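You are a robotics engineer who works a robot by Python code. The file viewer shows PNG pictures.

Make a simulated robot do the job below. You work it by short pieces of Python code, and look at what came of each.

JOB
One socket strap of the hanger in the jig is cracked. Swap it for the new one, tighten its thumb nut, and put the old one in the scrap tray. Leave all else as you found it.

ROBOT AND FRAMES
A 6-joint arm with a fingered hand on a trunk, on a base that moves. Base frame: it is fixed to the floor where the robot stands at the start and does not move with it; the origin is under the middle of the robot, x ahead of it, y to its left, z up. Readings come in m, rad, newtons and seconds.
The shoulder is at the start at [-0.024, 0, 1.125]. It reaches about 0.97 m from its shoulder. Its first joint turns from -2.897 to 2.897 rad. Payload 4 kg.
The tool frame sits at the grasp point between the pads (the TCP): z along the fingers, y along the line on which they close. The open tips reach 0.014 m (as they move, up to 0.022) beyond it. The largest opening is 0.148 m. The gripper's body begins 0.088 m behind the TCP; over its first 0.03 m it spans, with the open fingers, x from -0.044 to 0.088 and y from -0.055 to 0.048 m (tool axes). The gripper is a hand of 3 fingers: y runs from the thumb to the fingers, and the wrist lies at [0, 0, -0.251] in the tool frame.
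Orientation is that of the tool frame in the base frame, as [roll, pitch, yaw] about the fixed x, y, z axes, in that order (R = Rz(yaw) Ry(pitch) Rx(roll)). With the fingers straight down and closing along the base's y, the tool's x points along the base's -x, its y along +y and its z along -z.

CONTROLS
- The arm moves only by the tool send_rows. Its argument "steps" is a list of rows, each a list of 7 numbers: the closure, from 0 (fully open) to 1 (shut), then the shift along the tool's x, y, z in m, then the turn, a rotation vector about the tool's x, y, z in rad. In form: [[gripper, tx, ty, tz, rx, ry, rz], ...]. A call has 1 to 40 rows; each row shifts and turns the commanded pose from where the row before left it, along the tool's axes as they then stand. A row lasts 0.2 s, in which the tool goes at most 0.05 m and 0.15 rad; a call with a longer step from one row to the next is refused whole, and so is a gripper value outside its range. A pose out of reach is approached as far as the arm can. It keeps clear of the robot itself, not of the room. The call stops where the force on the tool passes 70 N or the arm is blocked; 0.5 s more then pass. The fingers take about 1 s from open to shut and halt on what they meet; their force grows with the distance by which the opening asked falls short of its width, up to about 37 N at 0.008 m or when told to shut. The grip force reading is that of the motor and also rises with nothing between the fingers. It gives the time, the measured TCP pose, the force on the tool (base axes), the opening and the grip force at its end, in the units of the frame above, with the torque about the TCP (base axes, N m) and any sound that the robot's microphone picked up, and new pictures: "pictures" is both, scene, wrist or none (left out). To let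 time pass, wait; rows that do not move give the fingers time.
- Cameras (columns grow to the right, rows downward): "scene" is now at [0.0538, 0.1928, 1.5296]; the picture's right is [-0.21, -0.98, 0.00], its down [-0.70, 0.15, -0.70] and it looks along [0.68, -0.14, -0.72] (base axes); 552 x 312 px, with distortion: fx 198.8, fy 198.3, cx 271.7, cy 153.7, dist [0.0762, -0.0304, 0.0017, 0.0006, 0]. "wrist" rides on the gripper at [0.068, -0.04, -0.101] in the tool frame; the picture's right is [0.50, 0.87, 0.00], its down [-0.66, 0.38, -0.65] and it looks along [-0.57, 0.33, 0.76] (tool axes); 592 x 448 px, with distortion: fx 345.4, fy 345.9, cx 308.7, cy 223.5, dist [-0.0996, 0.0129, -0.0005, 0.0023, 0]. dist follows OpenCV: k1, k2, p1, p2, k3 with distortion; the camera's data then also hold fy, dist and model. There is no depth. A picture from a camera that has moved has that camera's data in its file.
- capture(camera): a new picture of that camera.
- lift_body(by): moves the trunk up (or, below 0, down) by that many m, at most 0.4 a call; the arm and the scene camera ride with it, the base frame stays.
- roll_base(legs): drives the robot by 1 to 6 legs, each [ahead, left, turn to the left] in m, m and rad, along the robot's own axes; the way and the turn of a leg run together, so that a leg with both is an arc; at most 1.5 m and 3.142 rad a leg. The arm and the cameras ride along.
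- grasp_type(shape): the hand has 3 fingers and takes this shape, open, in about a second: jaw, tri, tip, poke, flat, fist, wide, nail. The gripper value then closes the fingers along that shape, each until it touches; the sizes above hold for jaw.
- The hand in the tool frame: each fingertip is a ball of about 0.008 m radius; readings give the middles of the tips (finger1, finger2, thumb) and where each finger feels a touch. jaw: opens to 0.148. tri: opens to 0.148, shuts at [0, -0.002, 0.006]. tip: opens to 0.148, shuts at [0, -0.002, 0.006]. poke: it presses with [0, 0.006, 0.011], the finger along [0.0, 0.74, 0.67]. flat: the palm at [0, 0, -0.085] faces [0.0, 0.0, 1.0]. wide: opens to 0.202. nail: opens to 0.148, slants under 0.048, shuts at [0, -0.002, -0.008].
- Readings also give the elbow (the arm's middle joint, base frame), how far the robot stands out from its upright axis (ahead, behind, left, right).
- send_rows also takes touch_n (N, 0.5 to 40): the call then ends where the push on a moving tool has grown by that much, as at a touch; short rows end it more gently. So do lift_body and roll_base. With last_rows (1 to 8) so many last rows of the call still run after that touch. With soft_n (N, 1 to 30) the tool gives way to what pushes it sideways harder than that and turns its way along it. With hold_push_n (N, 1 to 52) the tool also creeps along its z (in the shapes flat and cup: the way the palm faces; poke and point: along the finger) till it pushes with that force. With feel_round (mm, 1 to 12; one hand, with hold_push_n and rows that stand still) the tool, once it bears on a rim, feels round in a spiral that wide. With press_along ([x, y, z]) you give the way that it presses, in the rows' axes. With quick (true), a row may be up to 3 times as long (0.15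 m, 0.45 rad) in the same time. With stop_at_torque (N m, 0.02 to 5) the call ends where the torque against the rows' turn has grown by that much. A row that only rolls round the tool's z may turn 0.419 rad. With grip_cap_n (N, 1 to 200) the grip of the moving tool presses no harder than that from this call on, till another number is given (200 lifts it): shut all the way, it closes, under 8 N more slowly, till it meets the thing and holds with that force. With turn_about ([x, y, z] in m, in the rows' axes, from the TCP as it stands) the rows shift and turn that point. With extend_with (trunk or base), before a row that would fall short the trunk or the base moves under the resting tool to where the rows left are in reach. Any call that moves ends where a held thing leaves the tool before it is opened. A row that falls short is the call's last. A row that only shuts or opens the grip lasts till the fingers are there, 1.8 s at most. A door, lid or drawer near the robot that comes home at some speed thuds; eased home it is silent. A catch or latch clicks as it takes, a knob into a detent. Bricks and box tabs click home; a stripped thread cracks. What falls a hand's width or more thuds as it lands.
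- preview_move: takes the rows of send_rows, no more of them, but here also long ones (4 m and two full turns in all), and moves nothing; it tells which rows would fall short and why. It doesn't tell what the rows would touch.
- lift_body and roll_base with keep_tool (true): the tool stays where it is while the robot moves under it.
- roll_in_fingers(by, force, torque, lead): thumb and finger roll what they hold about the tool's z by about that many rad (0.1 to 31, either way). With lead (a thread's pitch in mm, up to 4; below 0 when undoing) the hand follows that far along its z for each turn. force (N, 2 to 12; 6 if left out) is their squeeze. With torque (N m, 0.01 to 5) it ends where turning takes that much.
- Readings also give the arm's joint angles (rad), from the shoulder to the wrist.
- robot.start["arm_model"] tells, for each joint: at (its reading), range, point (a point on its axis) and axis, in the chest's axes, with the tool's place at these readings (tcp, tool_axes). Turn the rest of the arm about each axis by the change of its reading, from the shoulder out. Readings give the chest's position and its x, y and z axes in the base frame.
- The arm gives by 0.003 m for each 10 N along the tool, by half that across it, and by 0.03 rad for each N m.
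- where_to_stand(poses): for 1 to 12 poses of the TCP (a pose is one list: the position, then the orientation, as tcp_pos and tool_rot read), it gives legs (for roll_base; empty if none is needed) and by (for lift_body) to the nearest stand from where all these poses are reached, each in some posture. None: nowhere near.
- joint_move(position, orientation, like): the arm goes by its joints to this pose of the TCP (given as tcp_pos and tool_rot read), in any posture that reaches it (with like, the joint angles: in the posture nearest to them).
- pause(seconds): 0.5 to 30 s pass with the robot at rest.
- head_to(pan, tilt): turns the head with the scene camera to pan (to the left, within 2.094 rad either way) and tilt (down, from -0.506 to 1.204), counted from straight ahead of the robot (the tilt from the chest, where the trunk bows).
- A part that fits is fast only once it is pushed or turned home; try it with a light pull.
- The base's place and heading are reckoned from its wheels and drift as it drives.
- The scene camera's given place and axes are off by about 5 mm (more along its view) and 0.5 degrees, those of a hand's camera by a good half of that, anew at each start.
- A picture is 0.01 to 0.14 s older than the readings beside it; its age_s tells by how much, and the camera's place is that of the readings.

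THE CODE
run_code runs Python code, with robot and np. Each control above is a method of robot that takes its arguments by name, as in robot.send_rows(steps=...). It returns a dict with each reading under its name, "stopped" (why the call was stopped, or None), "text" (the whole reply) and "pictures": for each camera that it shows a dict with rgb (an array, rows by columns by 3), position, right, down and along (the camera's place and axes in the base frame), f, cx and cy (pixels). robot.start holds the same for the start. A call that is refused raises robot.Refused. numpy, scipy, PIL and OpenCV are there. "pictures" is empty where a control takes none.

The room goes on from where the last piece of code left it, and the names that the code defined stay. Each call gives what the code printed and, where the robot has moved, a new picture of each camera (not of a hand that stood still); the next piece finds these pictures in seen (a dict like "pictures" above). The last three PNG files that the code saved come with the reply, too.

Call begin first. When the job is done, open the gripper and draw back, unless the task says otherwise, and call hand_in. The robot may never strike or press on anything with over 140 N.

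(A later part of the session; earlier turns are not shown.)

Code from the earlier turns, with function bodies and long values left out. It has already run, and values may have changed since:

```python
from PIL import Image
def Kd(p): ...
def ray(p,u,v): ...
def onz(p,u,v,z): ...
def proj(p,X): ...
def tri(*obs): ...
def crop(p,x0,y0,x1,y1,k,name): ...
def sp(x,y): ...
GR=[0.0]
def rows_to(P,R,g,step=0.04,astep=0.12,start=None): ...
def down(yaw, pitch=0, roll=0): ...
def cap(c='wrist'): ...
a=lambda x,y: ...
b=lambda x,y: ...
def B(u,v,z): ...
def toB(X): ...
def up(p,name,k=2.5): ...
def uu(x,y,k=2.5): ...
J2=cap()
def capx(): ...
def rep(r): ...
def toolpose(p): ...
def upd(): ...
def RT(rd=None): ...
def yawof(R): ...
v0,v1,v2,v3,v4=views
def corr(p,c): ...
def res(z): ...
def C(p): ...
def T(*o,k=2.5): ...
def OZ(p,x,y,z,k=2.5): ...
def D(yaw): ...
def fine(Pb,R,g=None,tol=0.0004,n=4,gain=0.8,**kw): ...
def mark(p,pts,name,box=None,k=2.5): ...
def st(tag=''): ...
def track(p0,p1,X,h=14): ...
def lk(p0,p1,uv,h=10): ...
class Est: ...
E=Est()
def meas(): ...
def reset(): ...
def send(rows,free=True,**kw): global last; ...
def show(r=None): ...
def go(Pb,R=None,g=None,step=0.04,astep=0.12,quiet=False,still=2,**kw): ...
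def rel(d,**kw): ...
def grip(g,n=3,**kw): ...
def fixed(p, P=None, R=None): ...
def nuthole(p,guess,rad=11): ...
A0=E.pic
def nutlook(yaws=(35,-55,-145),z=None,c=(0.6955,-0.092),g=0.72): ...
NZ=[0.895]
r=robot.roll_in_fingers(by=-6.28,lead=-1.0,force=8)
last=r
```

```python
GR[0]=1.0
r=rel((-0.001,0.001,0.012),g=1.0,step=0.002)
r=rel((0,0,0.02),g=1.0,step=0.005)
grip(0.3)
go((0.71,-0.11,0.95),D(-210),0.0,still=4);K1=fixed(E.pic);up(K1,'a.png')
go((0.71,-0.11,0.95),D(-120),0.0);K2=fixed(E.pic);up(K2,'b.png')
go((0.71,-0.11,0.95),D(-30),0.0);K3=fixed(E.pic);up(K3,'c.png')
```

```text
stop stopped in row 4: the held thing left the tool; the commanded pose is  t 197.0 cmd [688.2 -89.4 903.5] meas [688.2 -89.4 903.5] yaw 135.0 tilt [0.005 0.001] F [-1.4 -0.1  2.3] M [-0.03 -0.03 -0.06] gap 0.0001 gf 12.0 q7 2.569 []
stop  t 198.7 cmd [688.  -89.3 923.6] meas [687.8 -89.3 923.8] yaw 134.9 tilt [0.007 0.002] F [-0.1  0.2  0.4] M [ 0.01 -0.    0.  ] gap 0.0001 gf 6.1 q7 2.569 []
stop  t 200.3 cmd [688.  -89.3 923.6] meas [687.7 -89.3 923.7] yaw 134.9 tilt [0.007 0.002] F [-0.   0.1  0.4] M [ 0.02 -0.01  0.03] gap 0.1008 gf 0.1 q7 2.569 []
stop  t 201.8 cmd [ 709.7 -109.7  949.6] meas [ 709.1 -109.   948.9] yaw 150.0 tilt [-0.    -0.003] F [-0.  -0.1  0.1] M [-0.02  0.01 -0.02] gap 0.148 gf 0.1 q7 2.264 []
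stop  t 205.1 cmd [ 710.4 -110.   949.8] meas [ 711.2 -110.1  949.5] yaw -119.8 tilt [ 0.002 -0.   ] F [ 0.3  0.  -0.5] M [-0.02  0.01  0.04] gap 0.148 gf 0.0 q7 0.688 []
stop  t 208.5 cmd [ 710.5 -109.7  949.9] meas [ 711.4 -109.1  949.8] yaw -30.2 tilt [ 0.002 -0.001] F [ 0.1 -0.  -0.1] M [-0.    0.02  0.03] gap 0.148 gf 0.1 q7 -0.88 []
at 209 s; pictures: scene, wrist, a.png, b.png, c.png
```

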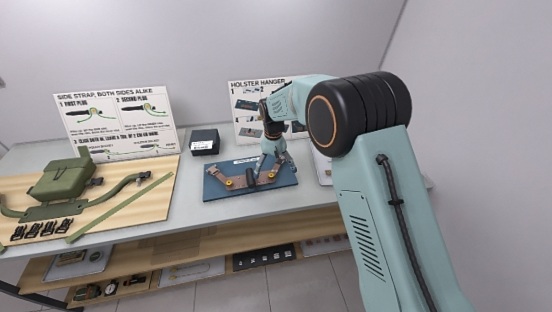

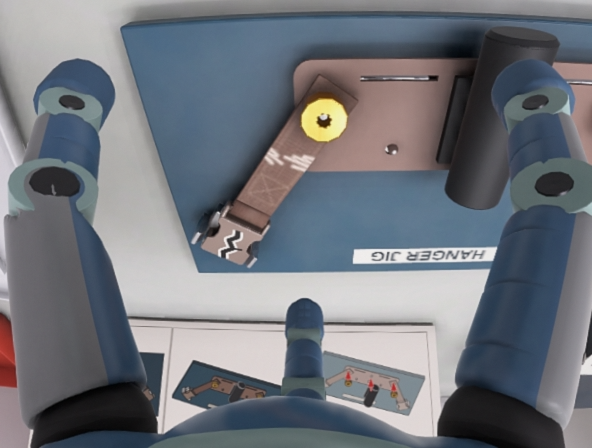

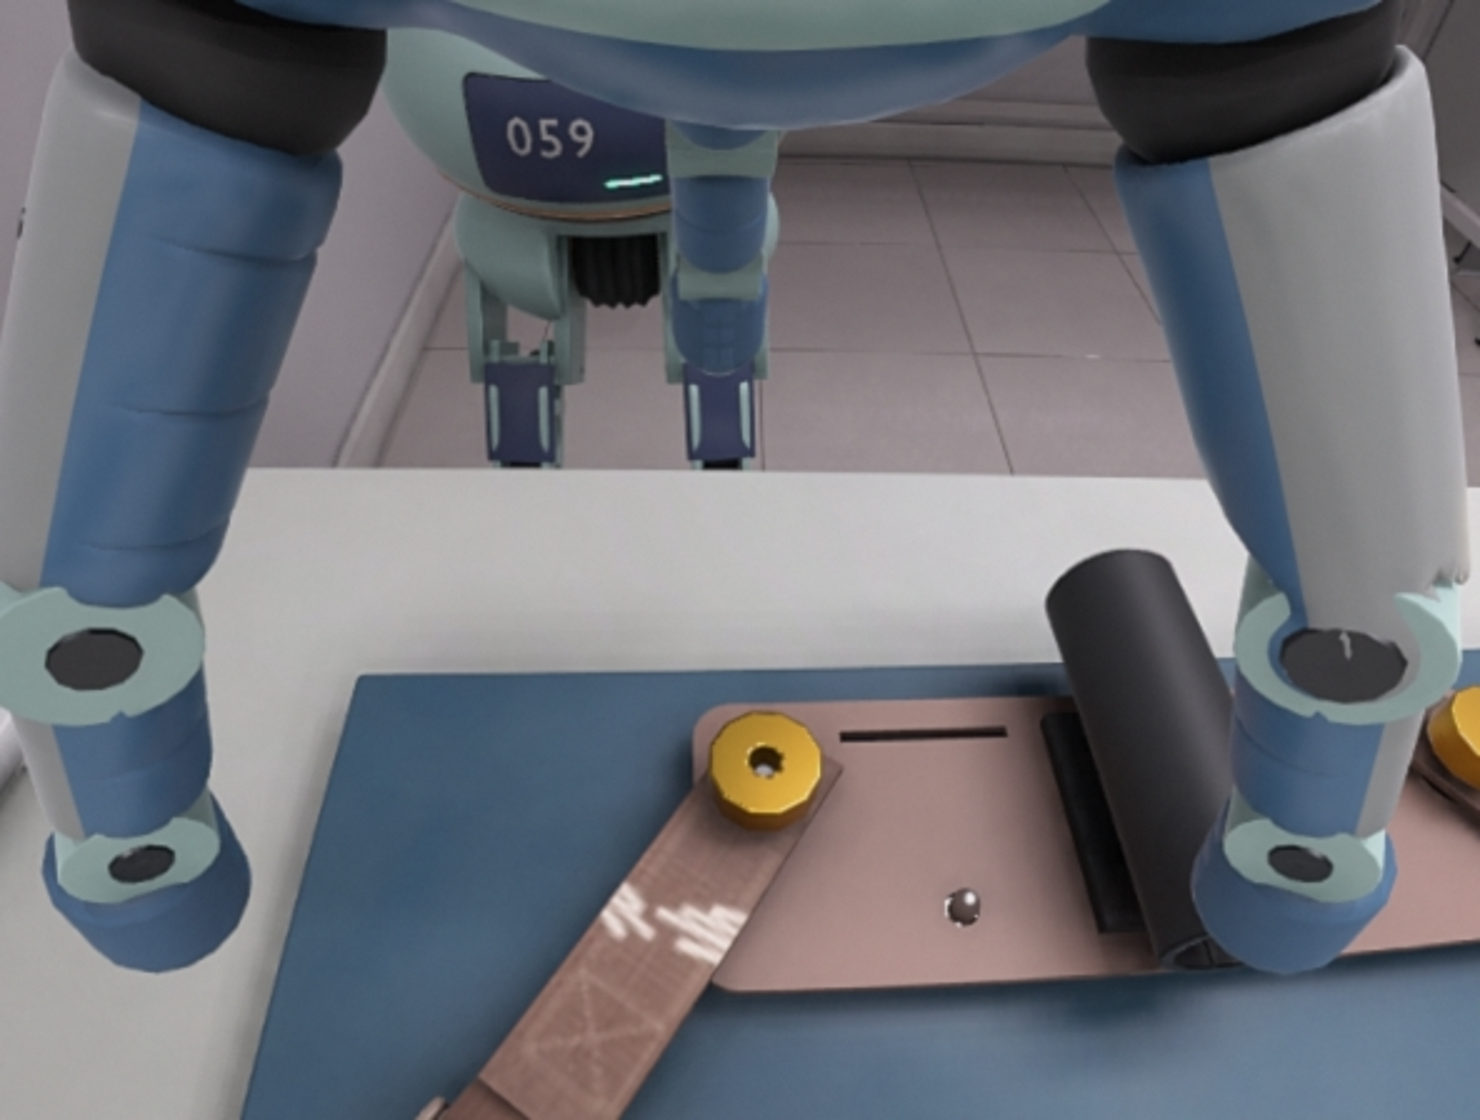

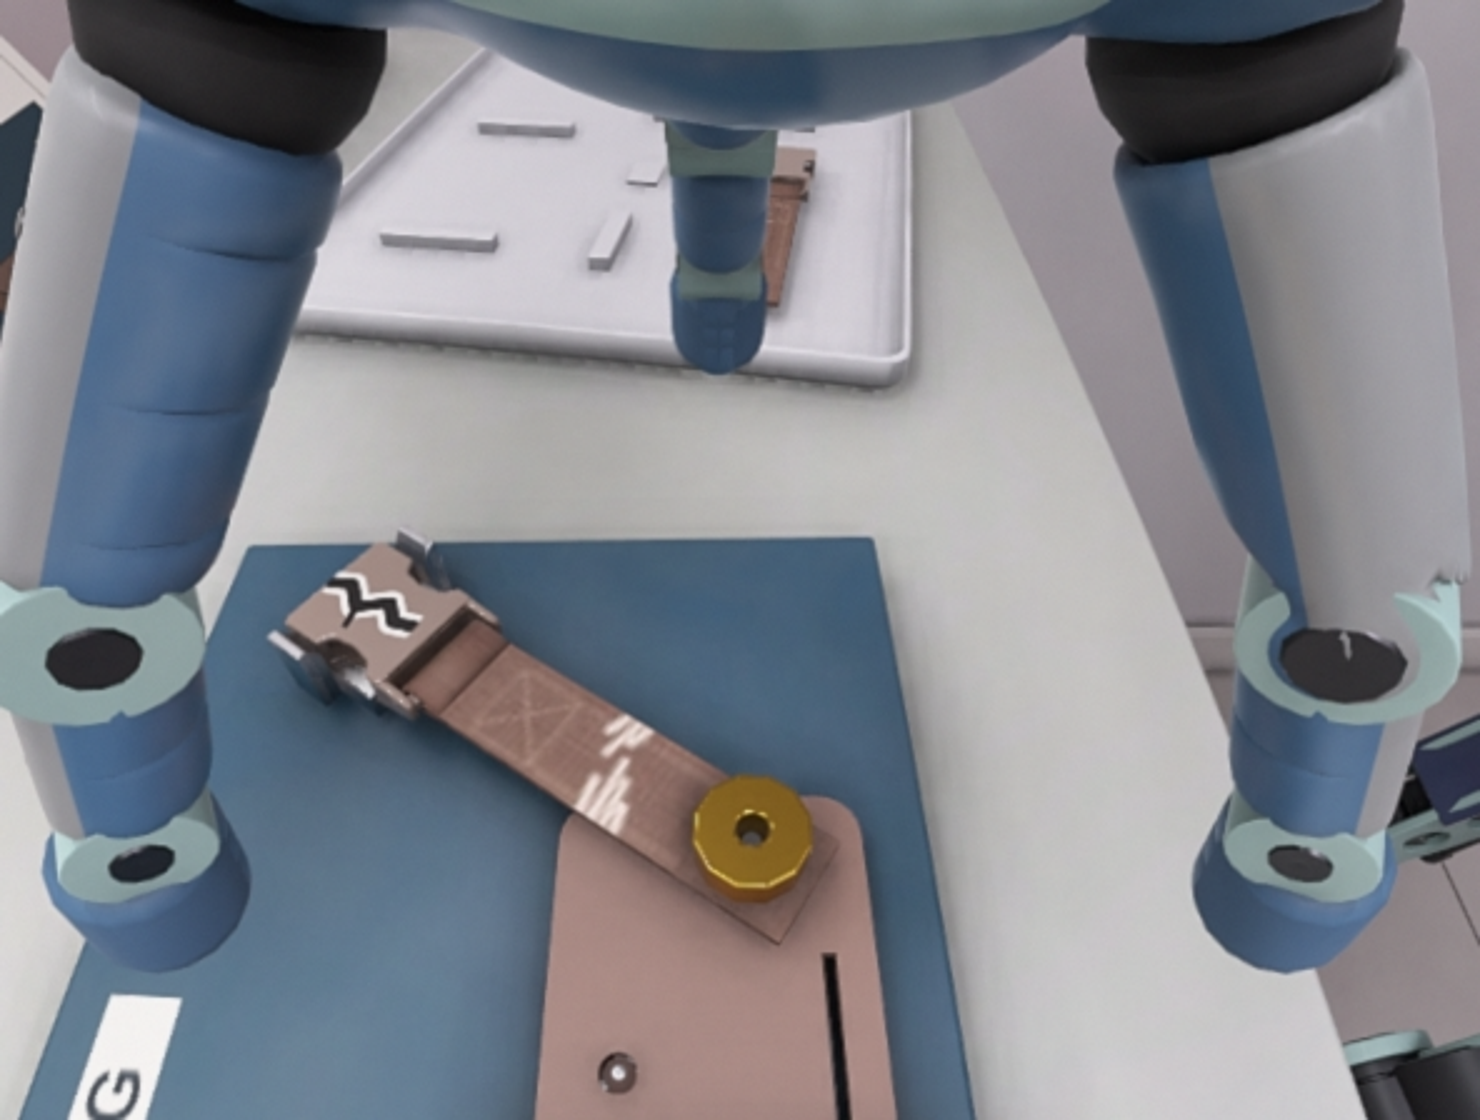

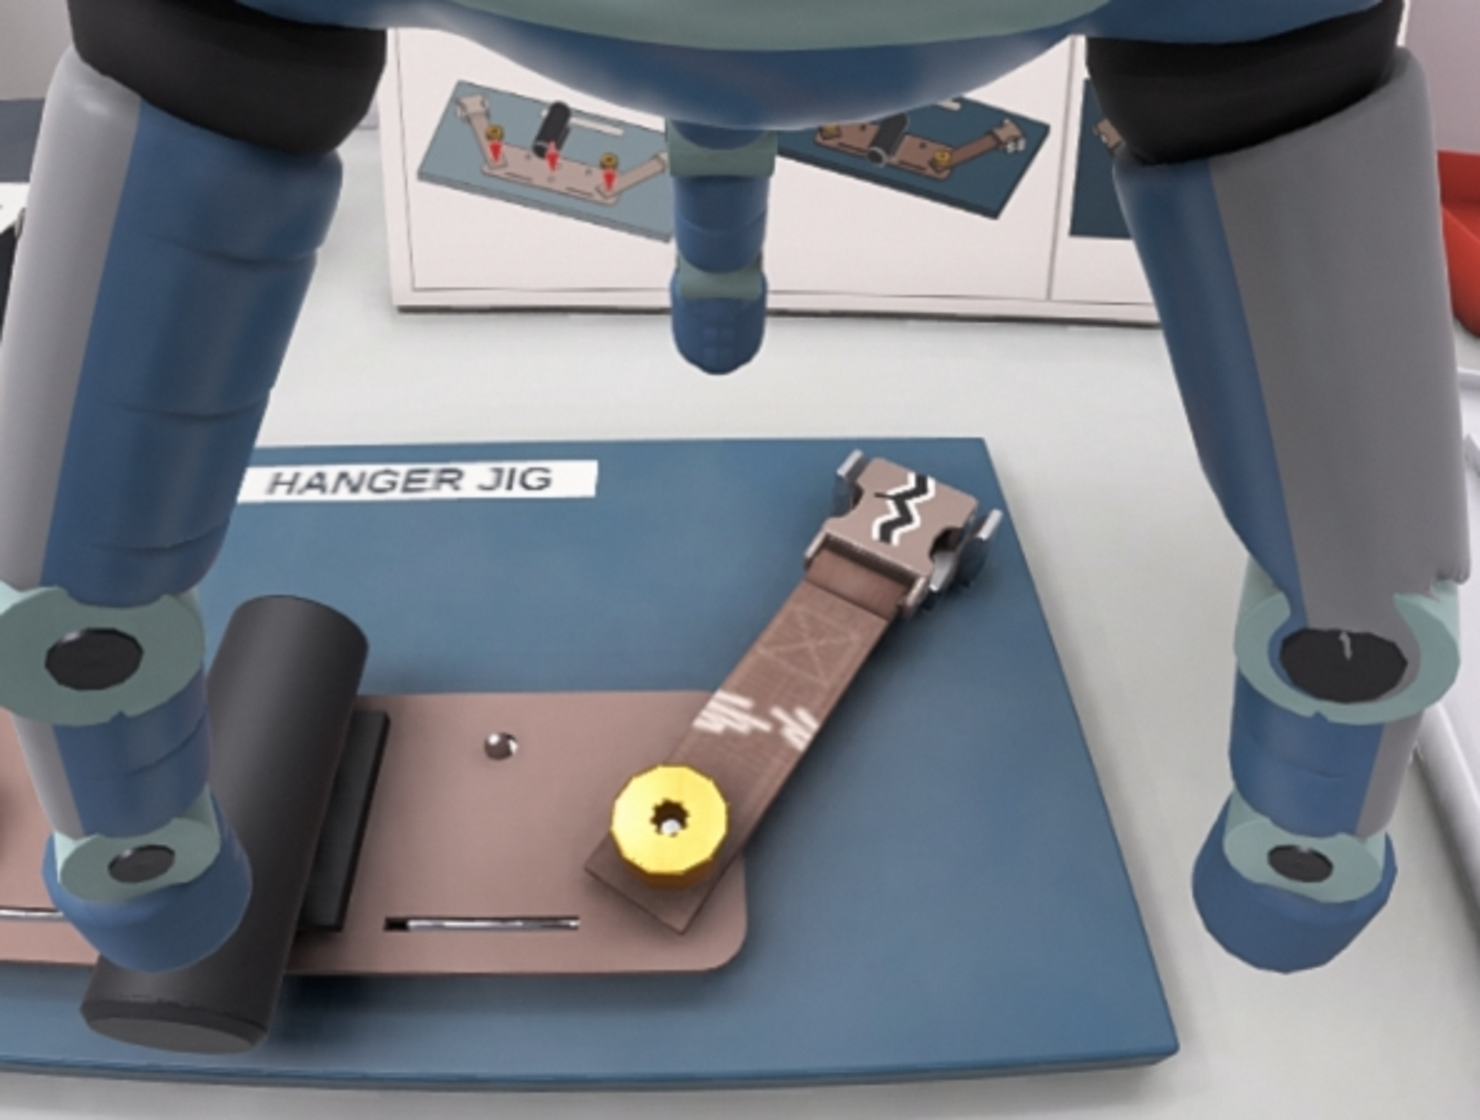

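```python
print('nut',T((K1,766,762),(K2,752,828),(K3,670,818)))
print('X',T((K1,592,1027),(K2,527,717),(K3,811,647)))
print('slot',T((K1,840,737),(K2,829,954),(K3,579,922)))
print('cL',T((K1,843,768),(K2,780,941),(K3,585,866)))
print('jFR',T((K1,358,676),(K2,873,538),(K3,1179,1046)))
print('jBR',T((K2,248,547),(K3,984,438)))
print('stud',T((K1,764,772),(K2,752,839),(K3,671,828)))
print('stud before',T((v4,799,730),(v2,736,909),(v1,616,868),(J2,573,906)))
```

```text
nut (array([ 0.704 , -0.1003,  0.8941]), array([0.8, 0.7, 0.2]))
X (array([ 0.7533, -0.133 ,  0.8828]), array([0.5, 0.8, 0.4]))
slot (array([ 0.6888, -0.0814,  0.8769]), array([0.5, 0.5, 0.2]))
cL (array([ 0.6989, -0.0824,  0.8815]), array([0.8, 0.8, 0.1]))
jFR (array([ 0.6639, -0.2043,  0.8652]), array([0.5, 0.5, 0.4]))
jBR (array([ 0.8542, -0.2034,  0.8626]), array([0.6, 0.6]))
stud (array([ 0.7039, -0.1003,  0.8892]), array([0.6, 0.5, 0.1]))
stud before (array([ 0.6949, -0.0916,  0.8896]), array([0.3, 0.5, 0.6, 0.5]))
at 209 s; pictures: none, as the robot has not moved
```

```python
go((0.704,-0.1003,0.93),D(-30),0.72,quiet=True)
go((0.704,-0.1003,0.900),D(-30),0.72,step=0.006,quiet=True)
NZ=[0.8945]
n1=nutlook(yaws=(-30,-120,-210),z=0.900,c=(0.704,-0.1003))
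up(E.pic,'a.png')
```

```text
nut [ 704.6 -100.1  894.8] [0.  0.1 0.1] [array([304.3, 192.5]), array([305.6, 191.8]), array([304.1, 190.5])]
stop  t 218.8 cmd [ 703.9 -100.   899.6] meas [703.6 -99.4 898.8] yaw 150.1 tilt [0.    0.002] F [ 0.6  0.  -0.4] M [-0.01  0.    0.03] gap 0.0405 gf 0.2 q7 2.278 []
at 219 s; pictures: scene, wrist, a.png
```

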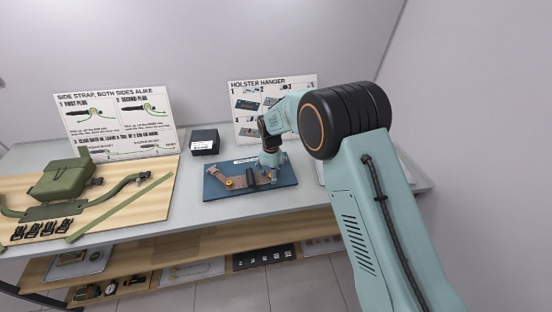

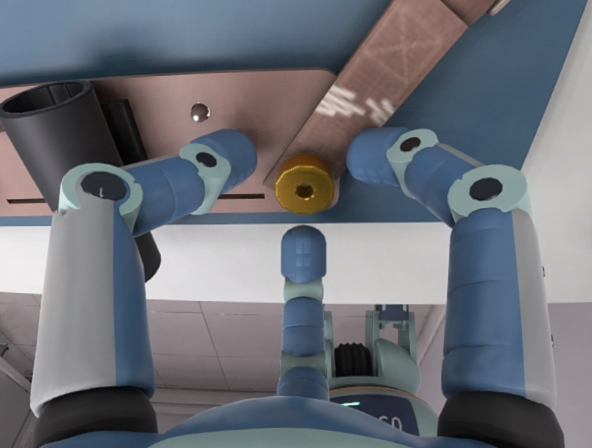

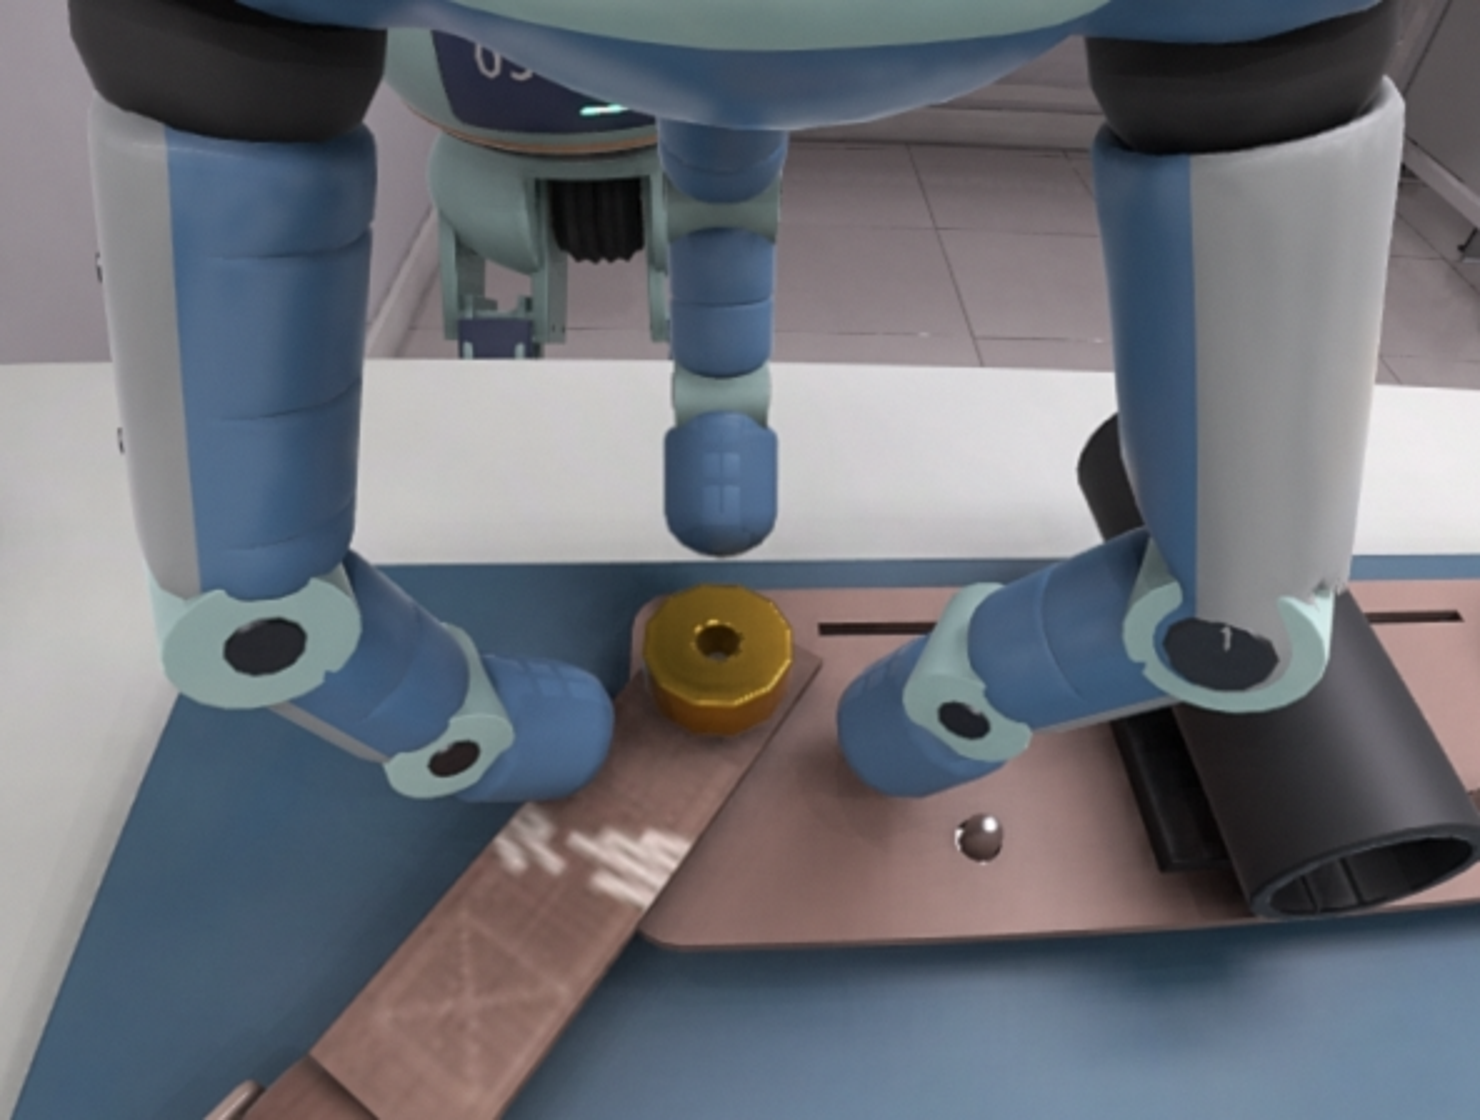

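```python
go((0.7046,-0.1001,0.897),D(-210),0.78,step=0.001,touch_n=3)
print(last.get('touch'))
grip(1.0,n=5,grip_cap_n=12,free=False);print(last['fingertips'],last.get('touch'))
def tile(ps,name,box=(230,130,380,260),k=3,cols=4):
    x0,y0,x1,y1=box
    ims=[np.array(Image.fromarray(p['rgb'][y0:y1,x0:x1][::-1,::-1]).resize((int((x1-x0)*k),int((y1-y0)*k)),Image.BICUBIC)) for p in ps]
    while len(ims)%cols: ims.append(ims[0]*0)
    Image.fromarray(np.vstack([np.hstack(ims[i:i+cols]) for i in range(0,len(ims),cols)])).save(name)
ps=[E.pic]
for i in range(7):
    r=send([[1,0,0,0,0,0,-0.04]]*2+[[1,0,0,0,0,0,0]]*3,free=False);show();print('   ',r['fingertips']);ps.append(E.pic)
    if r['stopped'] or abs(r['moment'][2])>0.35: break
tile(ps,'a.png')
```

```text
stop  t 220.4 cmd [ 704.3 -100.   897.2] meas [703.4 -99.5 897.7] yaw 150.2 tilt [0.001 0.003] F [-0.8  0.3  1.4] M [-0.04 -0.04  0.02] gap 0.0329 gf 0.1 q7 2.276 []
[[0.0196, 0.0096, 0.0142], None, None]
stop  t 222.4 cmd [ 704.3 -100.   897.2] meas [703.3 -99.5 897.5] yaw 150.2 tilt [0.    0.004] F [-0.2 -0.1  1.7] M [ 0.02 -0.03  0.03] gap 0.0192 gf 10.6 q7 2.276 []
[[0.0147, 0.0091, 0.0053], [-0.0139, 0.008, 0.005], [-0.0002, -0.017, 0.0061]] [[0.0111, 0.0059, 0.0056], [-0.0092, 0.0058, 0.0052], [0.001, -0.0117, 0.0059]]
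stop  t 223.7 cmd [ 704.3 -100.   897.2] meas [703.7 -99.9 897. ] yaw 154.5 tilt [-0.001  0.001] F [-1.3  1.2  1. ] M [ 0.05  0.02 -0.06] gap 0.0192 gf 11.9 q7 2.197 []
    [[0.0147, 0.0091, 0.0053], [-0.0146, 0.0066, 0.0045], [-0.0002, -0.017, 0.0061]]
stop  t 224.9 cmd [ 704.3 -100.   897.2] meas [ 703.5 -100.8  896.3] yaw 159.0 tilt [-0.001  0.001] F [-0.7  0.1  2.5] M [-0.01  0.01 -0.1 ] gap 0.0192 gf 12.0 q7 2.119 []
    [[0.0147, 0.0091, 0.0053], [-0.0146, 0.0066, 0.0045], [-0.0002, -0.017, 0.0061]]
stop  t 226.1 cmd [ 704.3 -100.   897.2] meas [ 703.1 -100.6  897.7] yaw 163.5 tilt [-0.003  0.001] F [-1.6  0.1  0.2] M [-0.    0.03 -0.16] gap 0.0187 gf 11.5 q7 2.042 []
    [[0.0147, 0.0091, 0.0053], [-0.0138, 0.0057, 0.0048], [-0.0002, -0.017, 0.0061]]
stop  t 227.2 cmd [ 704.3 -100.   897.2] meas [ 703.  -100.7  896.4] yaw -191.9 tilt [-0.007 -0.001] F [-3.   0.3  0.1] M [-0.01  0.   -0.18] gap 0.0188 gf 12.0 q7 1.962 []
    [[0.0147, 0.0091, 0.0053], [-0.0139, 0.0071, 0.0063], [-0.0002, -0.017, 0.0061]]
stop  t 228.7 cmd [ 704.3 -100.   897.2] meas [ 703.6 -100.6  897.7] yaw -187.4 tilt [ 0.002 -0.   ] F [-0.5 -1.2  0. ] M [ 0.01  0.02 -0.14] gap 0.0183 gf 11.8 q7 1.885 []
    [[0.0144, 0.008, 0.0047], [-0.0111, 0.0107, 0.0051], [0.0002, -0.0183, 0.0057]]
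stop  t 229.8 cmd [ 704.3 -100.   897.2] meas [ 704.4 -102.   896.9] yaw -182.8 tilt [ 0.003 -0.001] F [ 1.3 -4.3  1.8] M [-0.01  0.01 -0.09] gap 0.0192 gf 12.4 q7 1.805 []
    [[0.0131, 0.008, 0.0057], [-0.0114, 0.0088, 0.0055], [0.0002, -0.0183, 0.0057]]
stop  t 230.9 cmd [ 704.3 -100.   897.2] meas [ 704.1 -101.1  897.3] yaw -178.3 tilt [0.002 0.002] F [ 0.8 -3.3  0.2] M [ 0.02  0.   -0.13] gap 0.0193 gf 12.3 q7 1.723 []
    [[0.0113, 0.0081, 0.0044], [-0.0139, 0.008, 0.0051], [0.0002, -0.0183, 0.0057]]
at 231 s; pictures: scene, wrist, a.png
```

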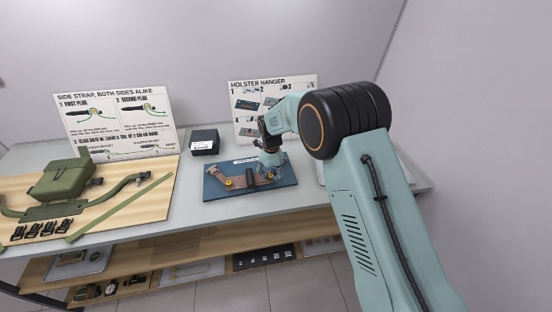

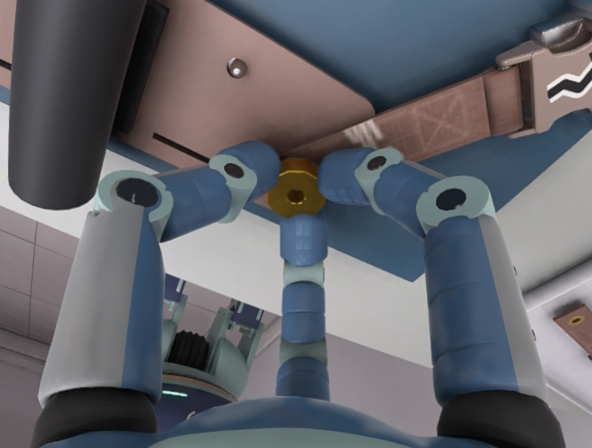

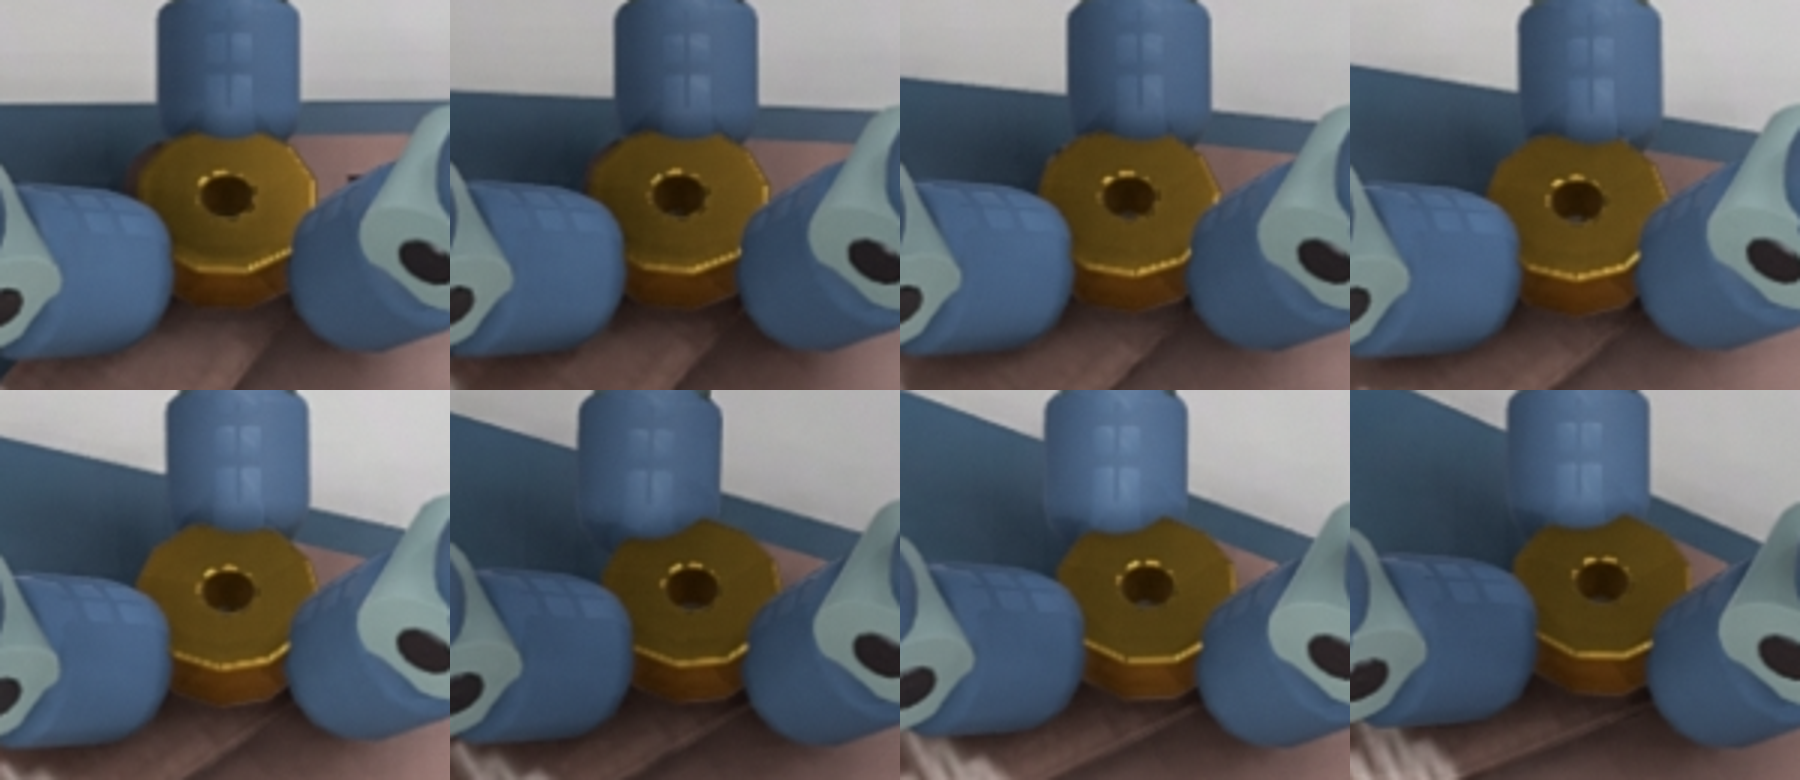

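```python
grip(0.76,free=False)
n1=nutlook(yaws=(-180,-90,0),z=0.900,c=(0.7046,-0.1001))
go((n1[0],n1[1],0.900),D(-100),0.76,quiet=True,astep=0.14)
go((n1[0],n1[1],0.8975),D(-100),0.78,step=0.001,touch_n=3);print(last.get('touch'))
ps=[E.pic]
grip(1.0,n=3,grip_cap_n=12,free=False)
grip(1.0,n=4,grip_cap_n=30,free=False);print(last['fingertips'],last.get('touch'))
ps.append(E.pic)
tile(ps,'a.png',cols=2,k=4)
```

```text
stop  t 232.3 cmd [ 704.3 -100.   897.2] meas [704.1 -98.5 897.3] yaw -178.1 tilt [0.005 0.002] F [-0.2 -0.9  0.8] M [-0.03 -0.03 -0.04] gap 0.0345 gf 0.0 q7 1.723 []
nut [702.8 -98.8 894.9] [1.1 0.5 0.7] [array([295.7, 192.9]), array([300.3, 189. ]), array([306.6, 190.4])]
stop  t 239.9 cmd [ 704.3 -100.   899.9] meas [703.7 -99.7 899.7] yaw -0.2 tilt [-0.001 -0.005] F [ 0.3 -0.   0. ] M [-0.01  0.02 -0.03] gap 0.0428 gf 0.1 q7 -1.377 []
stop  t 244.2 cmd [703.  -99.  897.7] meas [703.7 -99.6 898.4] yaw -99.8 tilt [-0.001  0.001] F [-0.1  0.2 -0.3] M [-0.01 -0.02 -0.01] gap 0.0315 gf 0.1 q7 0.356 []
None
stop  t 245.6 cmd [703.  -99.  897.7] meas [703.9 -99.5 897.9] yaw -99.8 tilt [-0.002  0.002] F [-0.5  0.1  0.3] M [0.05 0.04 0.02] gap 0.0172 gf 7.4 q7 0.356 []
stop  t 246.5 cmd [703.  -99.  897.7] meas [704.1 -99.8 897.6] yaw -99.8 tilt [-0.002  0.002] F [-0.4  0.5  0.2] M [ 0.04  0.01 -0.03] gap 0.017 gf 21.2 q7 0.354 []
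[[0.0143, 0.0089, 0.0059], [-0.0125, 0.0092, 0.0046], [0.0005, -0.016, 0.0064]] [[0.0113, 0.0056, 0.0068], [-0.01, 0.005, 0.0047], [-0.0002, -0.0128, 0.0076]]
at 247 s; pictures: scene, wrist, a.png
```

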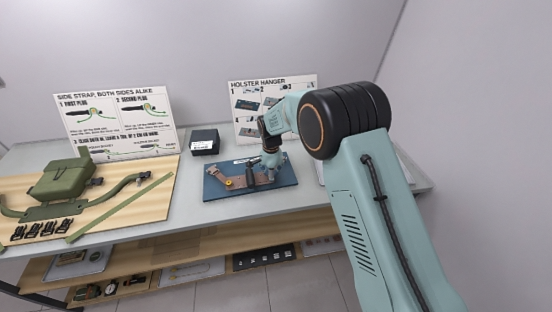

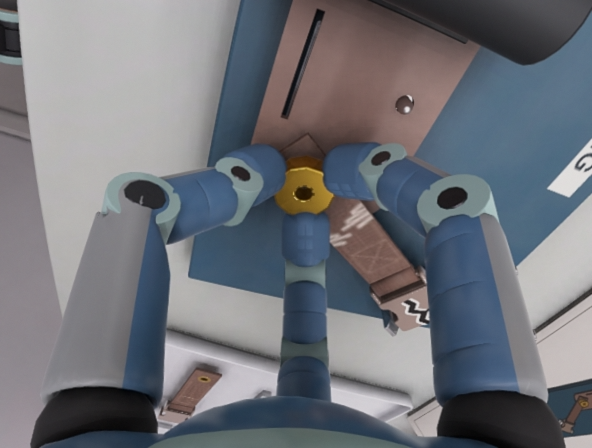

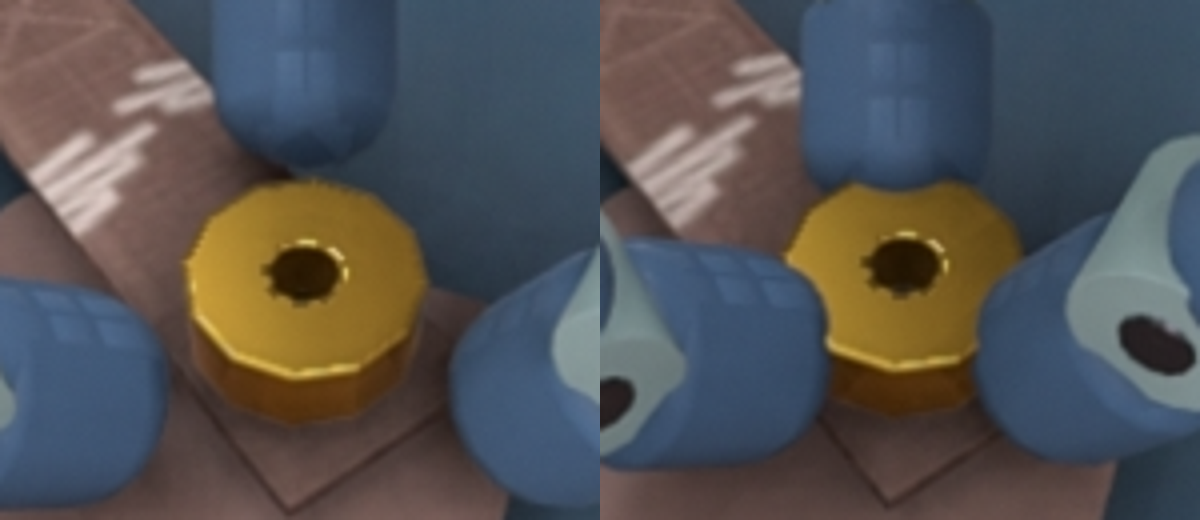

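```python
grip(1.0,n=4,grip_cap_n=200,free=False);print(last['fingertips'],last.get('touch'))
ps=[E.pic]
for i in range(5):
    r=send([[1,0,0,0,0,0,-0.035]]*2+[[1,0,0,0,0,0,0]]*3,free=False);show();print('   ',r['fingertips']);ps.append(E.pic)
    if r['stopped'] or abs(r['moment'][2])>0.6 or np.linalg.norm(r['mean force'])>5: break
tile(ps,'a.png',cols=3,k=4)
```

```text
stop  t 247.4 cmd [703.  -99.  897.7] meas [704.  -99.9 897.6] yaw -99.8 tilt [-0.002  0.002] F [-0.2  0.   0. ] M [0.05 0.04 0.05] gap 0.0166 gf 25.6 q7 0.354 []
[[0.0143, 0.0089, 0.0059], [-0.0133, 0.0084, 0.0056], [0.0005, -0.016, 0.0064]] [[0.0106, 0.0061, 0.0057], [-0.0101, 0.0059, 0.0052], [-0.0004, -0.0121, 0.0058]]
stop  t 248.7 cmd [703.  -99.  897.7] meas [702.7 -99.4 897.4] yaw -96.2 tilt [-0.003  0.002] F [1.3 0.5 0.1] M [ 0.01  0.05 -0.06] gap 0.0167 gf 37.0 q7 0.29 []
    [[0.0126, 0.0096, 0.006], [-0.0134, 0.0075, 0.0044], [0.0005, -0.016, 0.0064]]
stop  t 250.0 cmd [703.  -99.  897.7] meas [702.8 -98.4 898.5] yaw -92.2 tilt [-0.007  0.004] F [0.5 0.3 2.4] M [ 0.03  0.07 -0.12] gap 0.017 gf 37.1 q7 0.22 []
    [[0.0116, 0.0092, 0.0053], [-0.0148, 0.007, 0.0058], [0.0005, -0.016, 0.0064]]
stop  t 251.1 cmd [703.  -99.  897.7] meas [703.7 -98.8 896.9] yaw -88.6 tilt [-0.005  0.002] F [0.1 0.2 2.7] M [ 0.01  0.09 -0.24] gap 0.017 gf 37.6 q7 0.161 []
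    [[0.0116, 0.0092, 0.0053], [-0.0148, 0.007, 0.0058], [0.0005, -0.016, 0.0064]]
stop  t 252.2 cmd [703.  -99.  897.7] meas [703.9 -99.5 897. ] yaw -84.4 tilt [-0.005 -0.001] F [ 2.6 -0.2  0.6] M [ 0.01  0.04 -0.23] gap 0.0172 gf 37.0 q7 0.086 []
    [[0.0116, 0.0092, 0.0053], [-0.0148, 0.007, 0.0058], [0.0005, -0.016, 0.0064]]
stop  t 253.7 cmd [703.  -99.  897.7] meas [703.9 -99.  897.1] yaw -80.6 tilt [ 0.002 -0.001] F [ 1.  -0.3  0.2] M [ 0.    0.04 -0.24] gap 0.0173 gf 37.2 q7 0.023 []
    [[0.0131, 0.0079, 0.0056], [-0.0124, 0.0078, 0.0051], [0.0005, -0.016, 0.0064]]
at 254 s; pictures: scene, wrist, a.png
```

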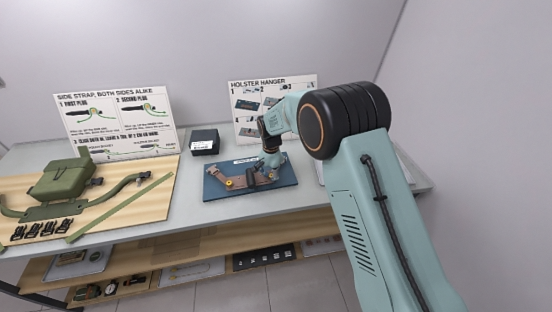

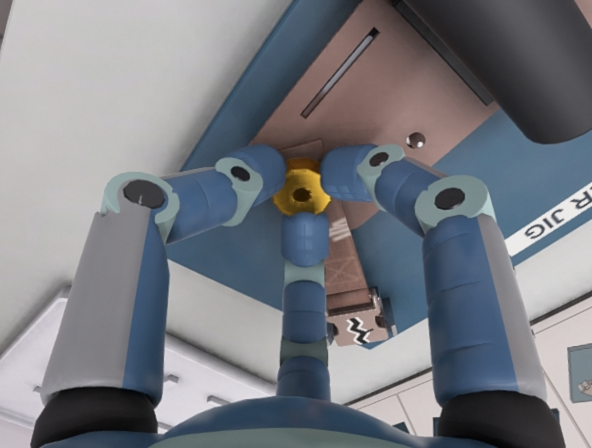

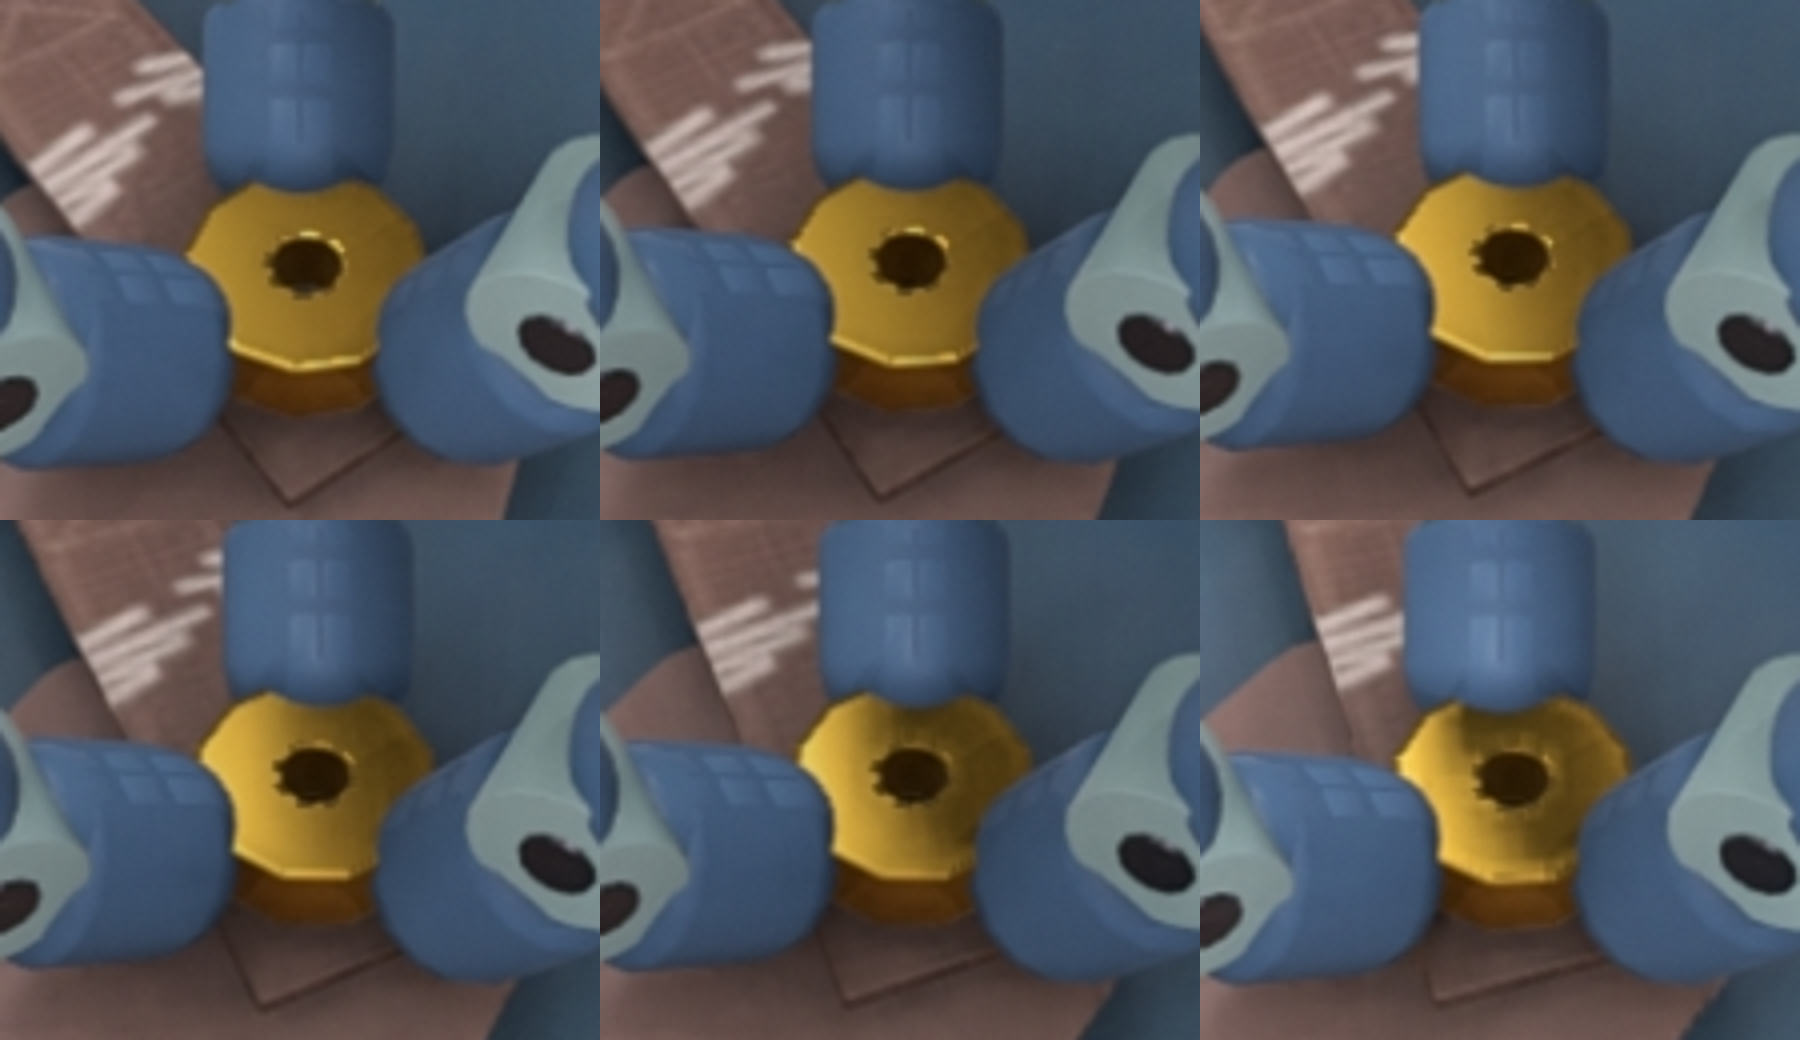

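```python
ps=[]
for i in range(8):
    r=send([[1,0,0,0,0,0,-0.05]]*3+[[1,0,0,0,0,0,0]]*2,free=False);show();ps.append(E.pic)
    if r['stopped'] or abs(r['moment'][2])>0.5 or np.linalg.norm(r['mean force'])>6: break
print(r['fingertips'])
tile(ps,'a.png',cols=4,k=3)
```

```text
stop  t 255.2 cmd [703.  -99.  897.7] meas [703.9 -99.3 896.4] yaw -71.8 tilt [0.001 0.003] F [ 2.9 -0.8  0. ] M [ 0.01  0.03 -0.2 ] gap 0.0175 gf 37.1 q7 -0.131 []
stop  t 256.7 cmd [703.  -99.  897.7] meas [704.5 -99.3 897.2] yaw -62.8 tilt [0.002 0.004] F [ 3.  -0.8  2.2] M [ 0.01  0.02 -0.19] gap 0.0179 gf 37.4 q7 -0.291 []
stop  t 257.9 cmd [703.  -99.  897.7] meas [704.5 -99.  896.8] yaw -54.4 tilt [0.    0.001] F [ 2.6 -0.7  2.3] M [ 0.03  0.02 -0.17] gap 0.0179 gf 37.3 q7 -0.435 []
stop  t 259.2 cmd [703.  -99.  897.7] meas [703.4 -98.9 896.9] yaw -46.2 tilt [0.003 0.004] F [ 3.3  1.2 -0.2] M [-0.01 -0.03 -0.15] gap 0.0181 gf 37.0 q7 -0.581 []
stop  t 260.3 cmd [703.  -99.  897.7] meas [704.4 -98.9 896.3] yaw -37.3 tilt [0.005 0.005] F [1.3 2.5 2.1] M [ 0.    0.   -0.14] gap 0.0181 gf 37.5 q7 -0.74 []
stop  t 261.4 cmd [703.  -99.  897.7] meas [704.1 -98.3 896.9] yaw -28.4 tilt [-0.     0.002] F [2.1 2.9 2.4] M [ 0.01 -0.02 -0.11] gap 0.0181 gf 37.0 q7 -0.89 []
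stop  t 262.5 cmd [703.  -99.  897.7] meas [704.  -99.4 897.7] yaw -20.2 tilt [-0.001  0.002] F [0.5 2.8 0.6] M [-0.03  0.03 -0.12] gap 0.0181 gf 37.2 q7 -1.037 []
stop  t 263.7 cmd [703.  -99.  897.7] meas [703.7 -98.6 896.7] yaw -11.5 tilt [-0.002  0.003] F [0.7 2.8 2.9] M [-0.02 -0.   -0.08] gap 0.0181 gf 37.2 q7 -1.189 []
[[0.014, 0.0076, 0.0051], [-0.0135, 0.0061, 0.0052], [-0.0001, -0.0155, 0.0056]]
at 264 s; pictures: scene, wrist, a.png
```

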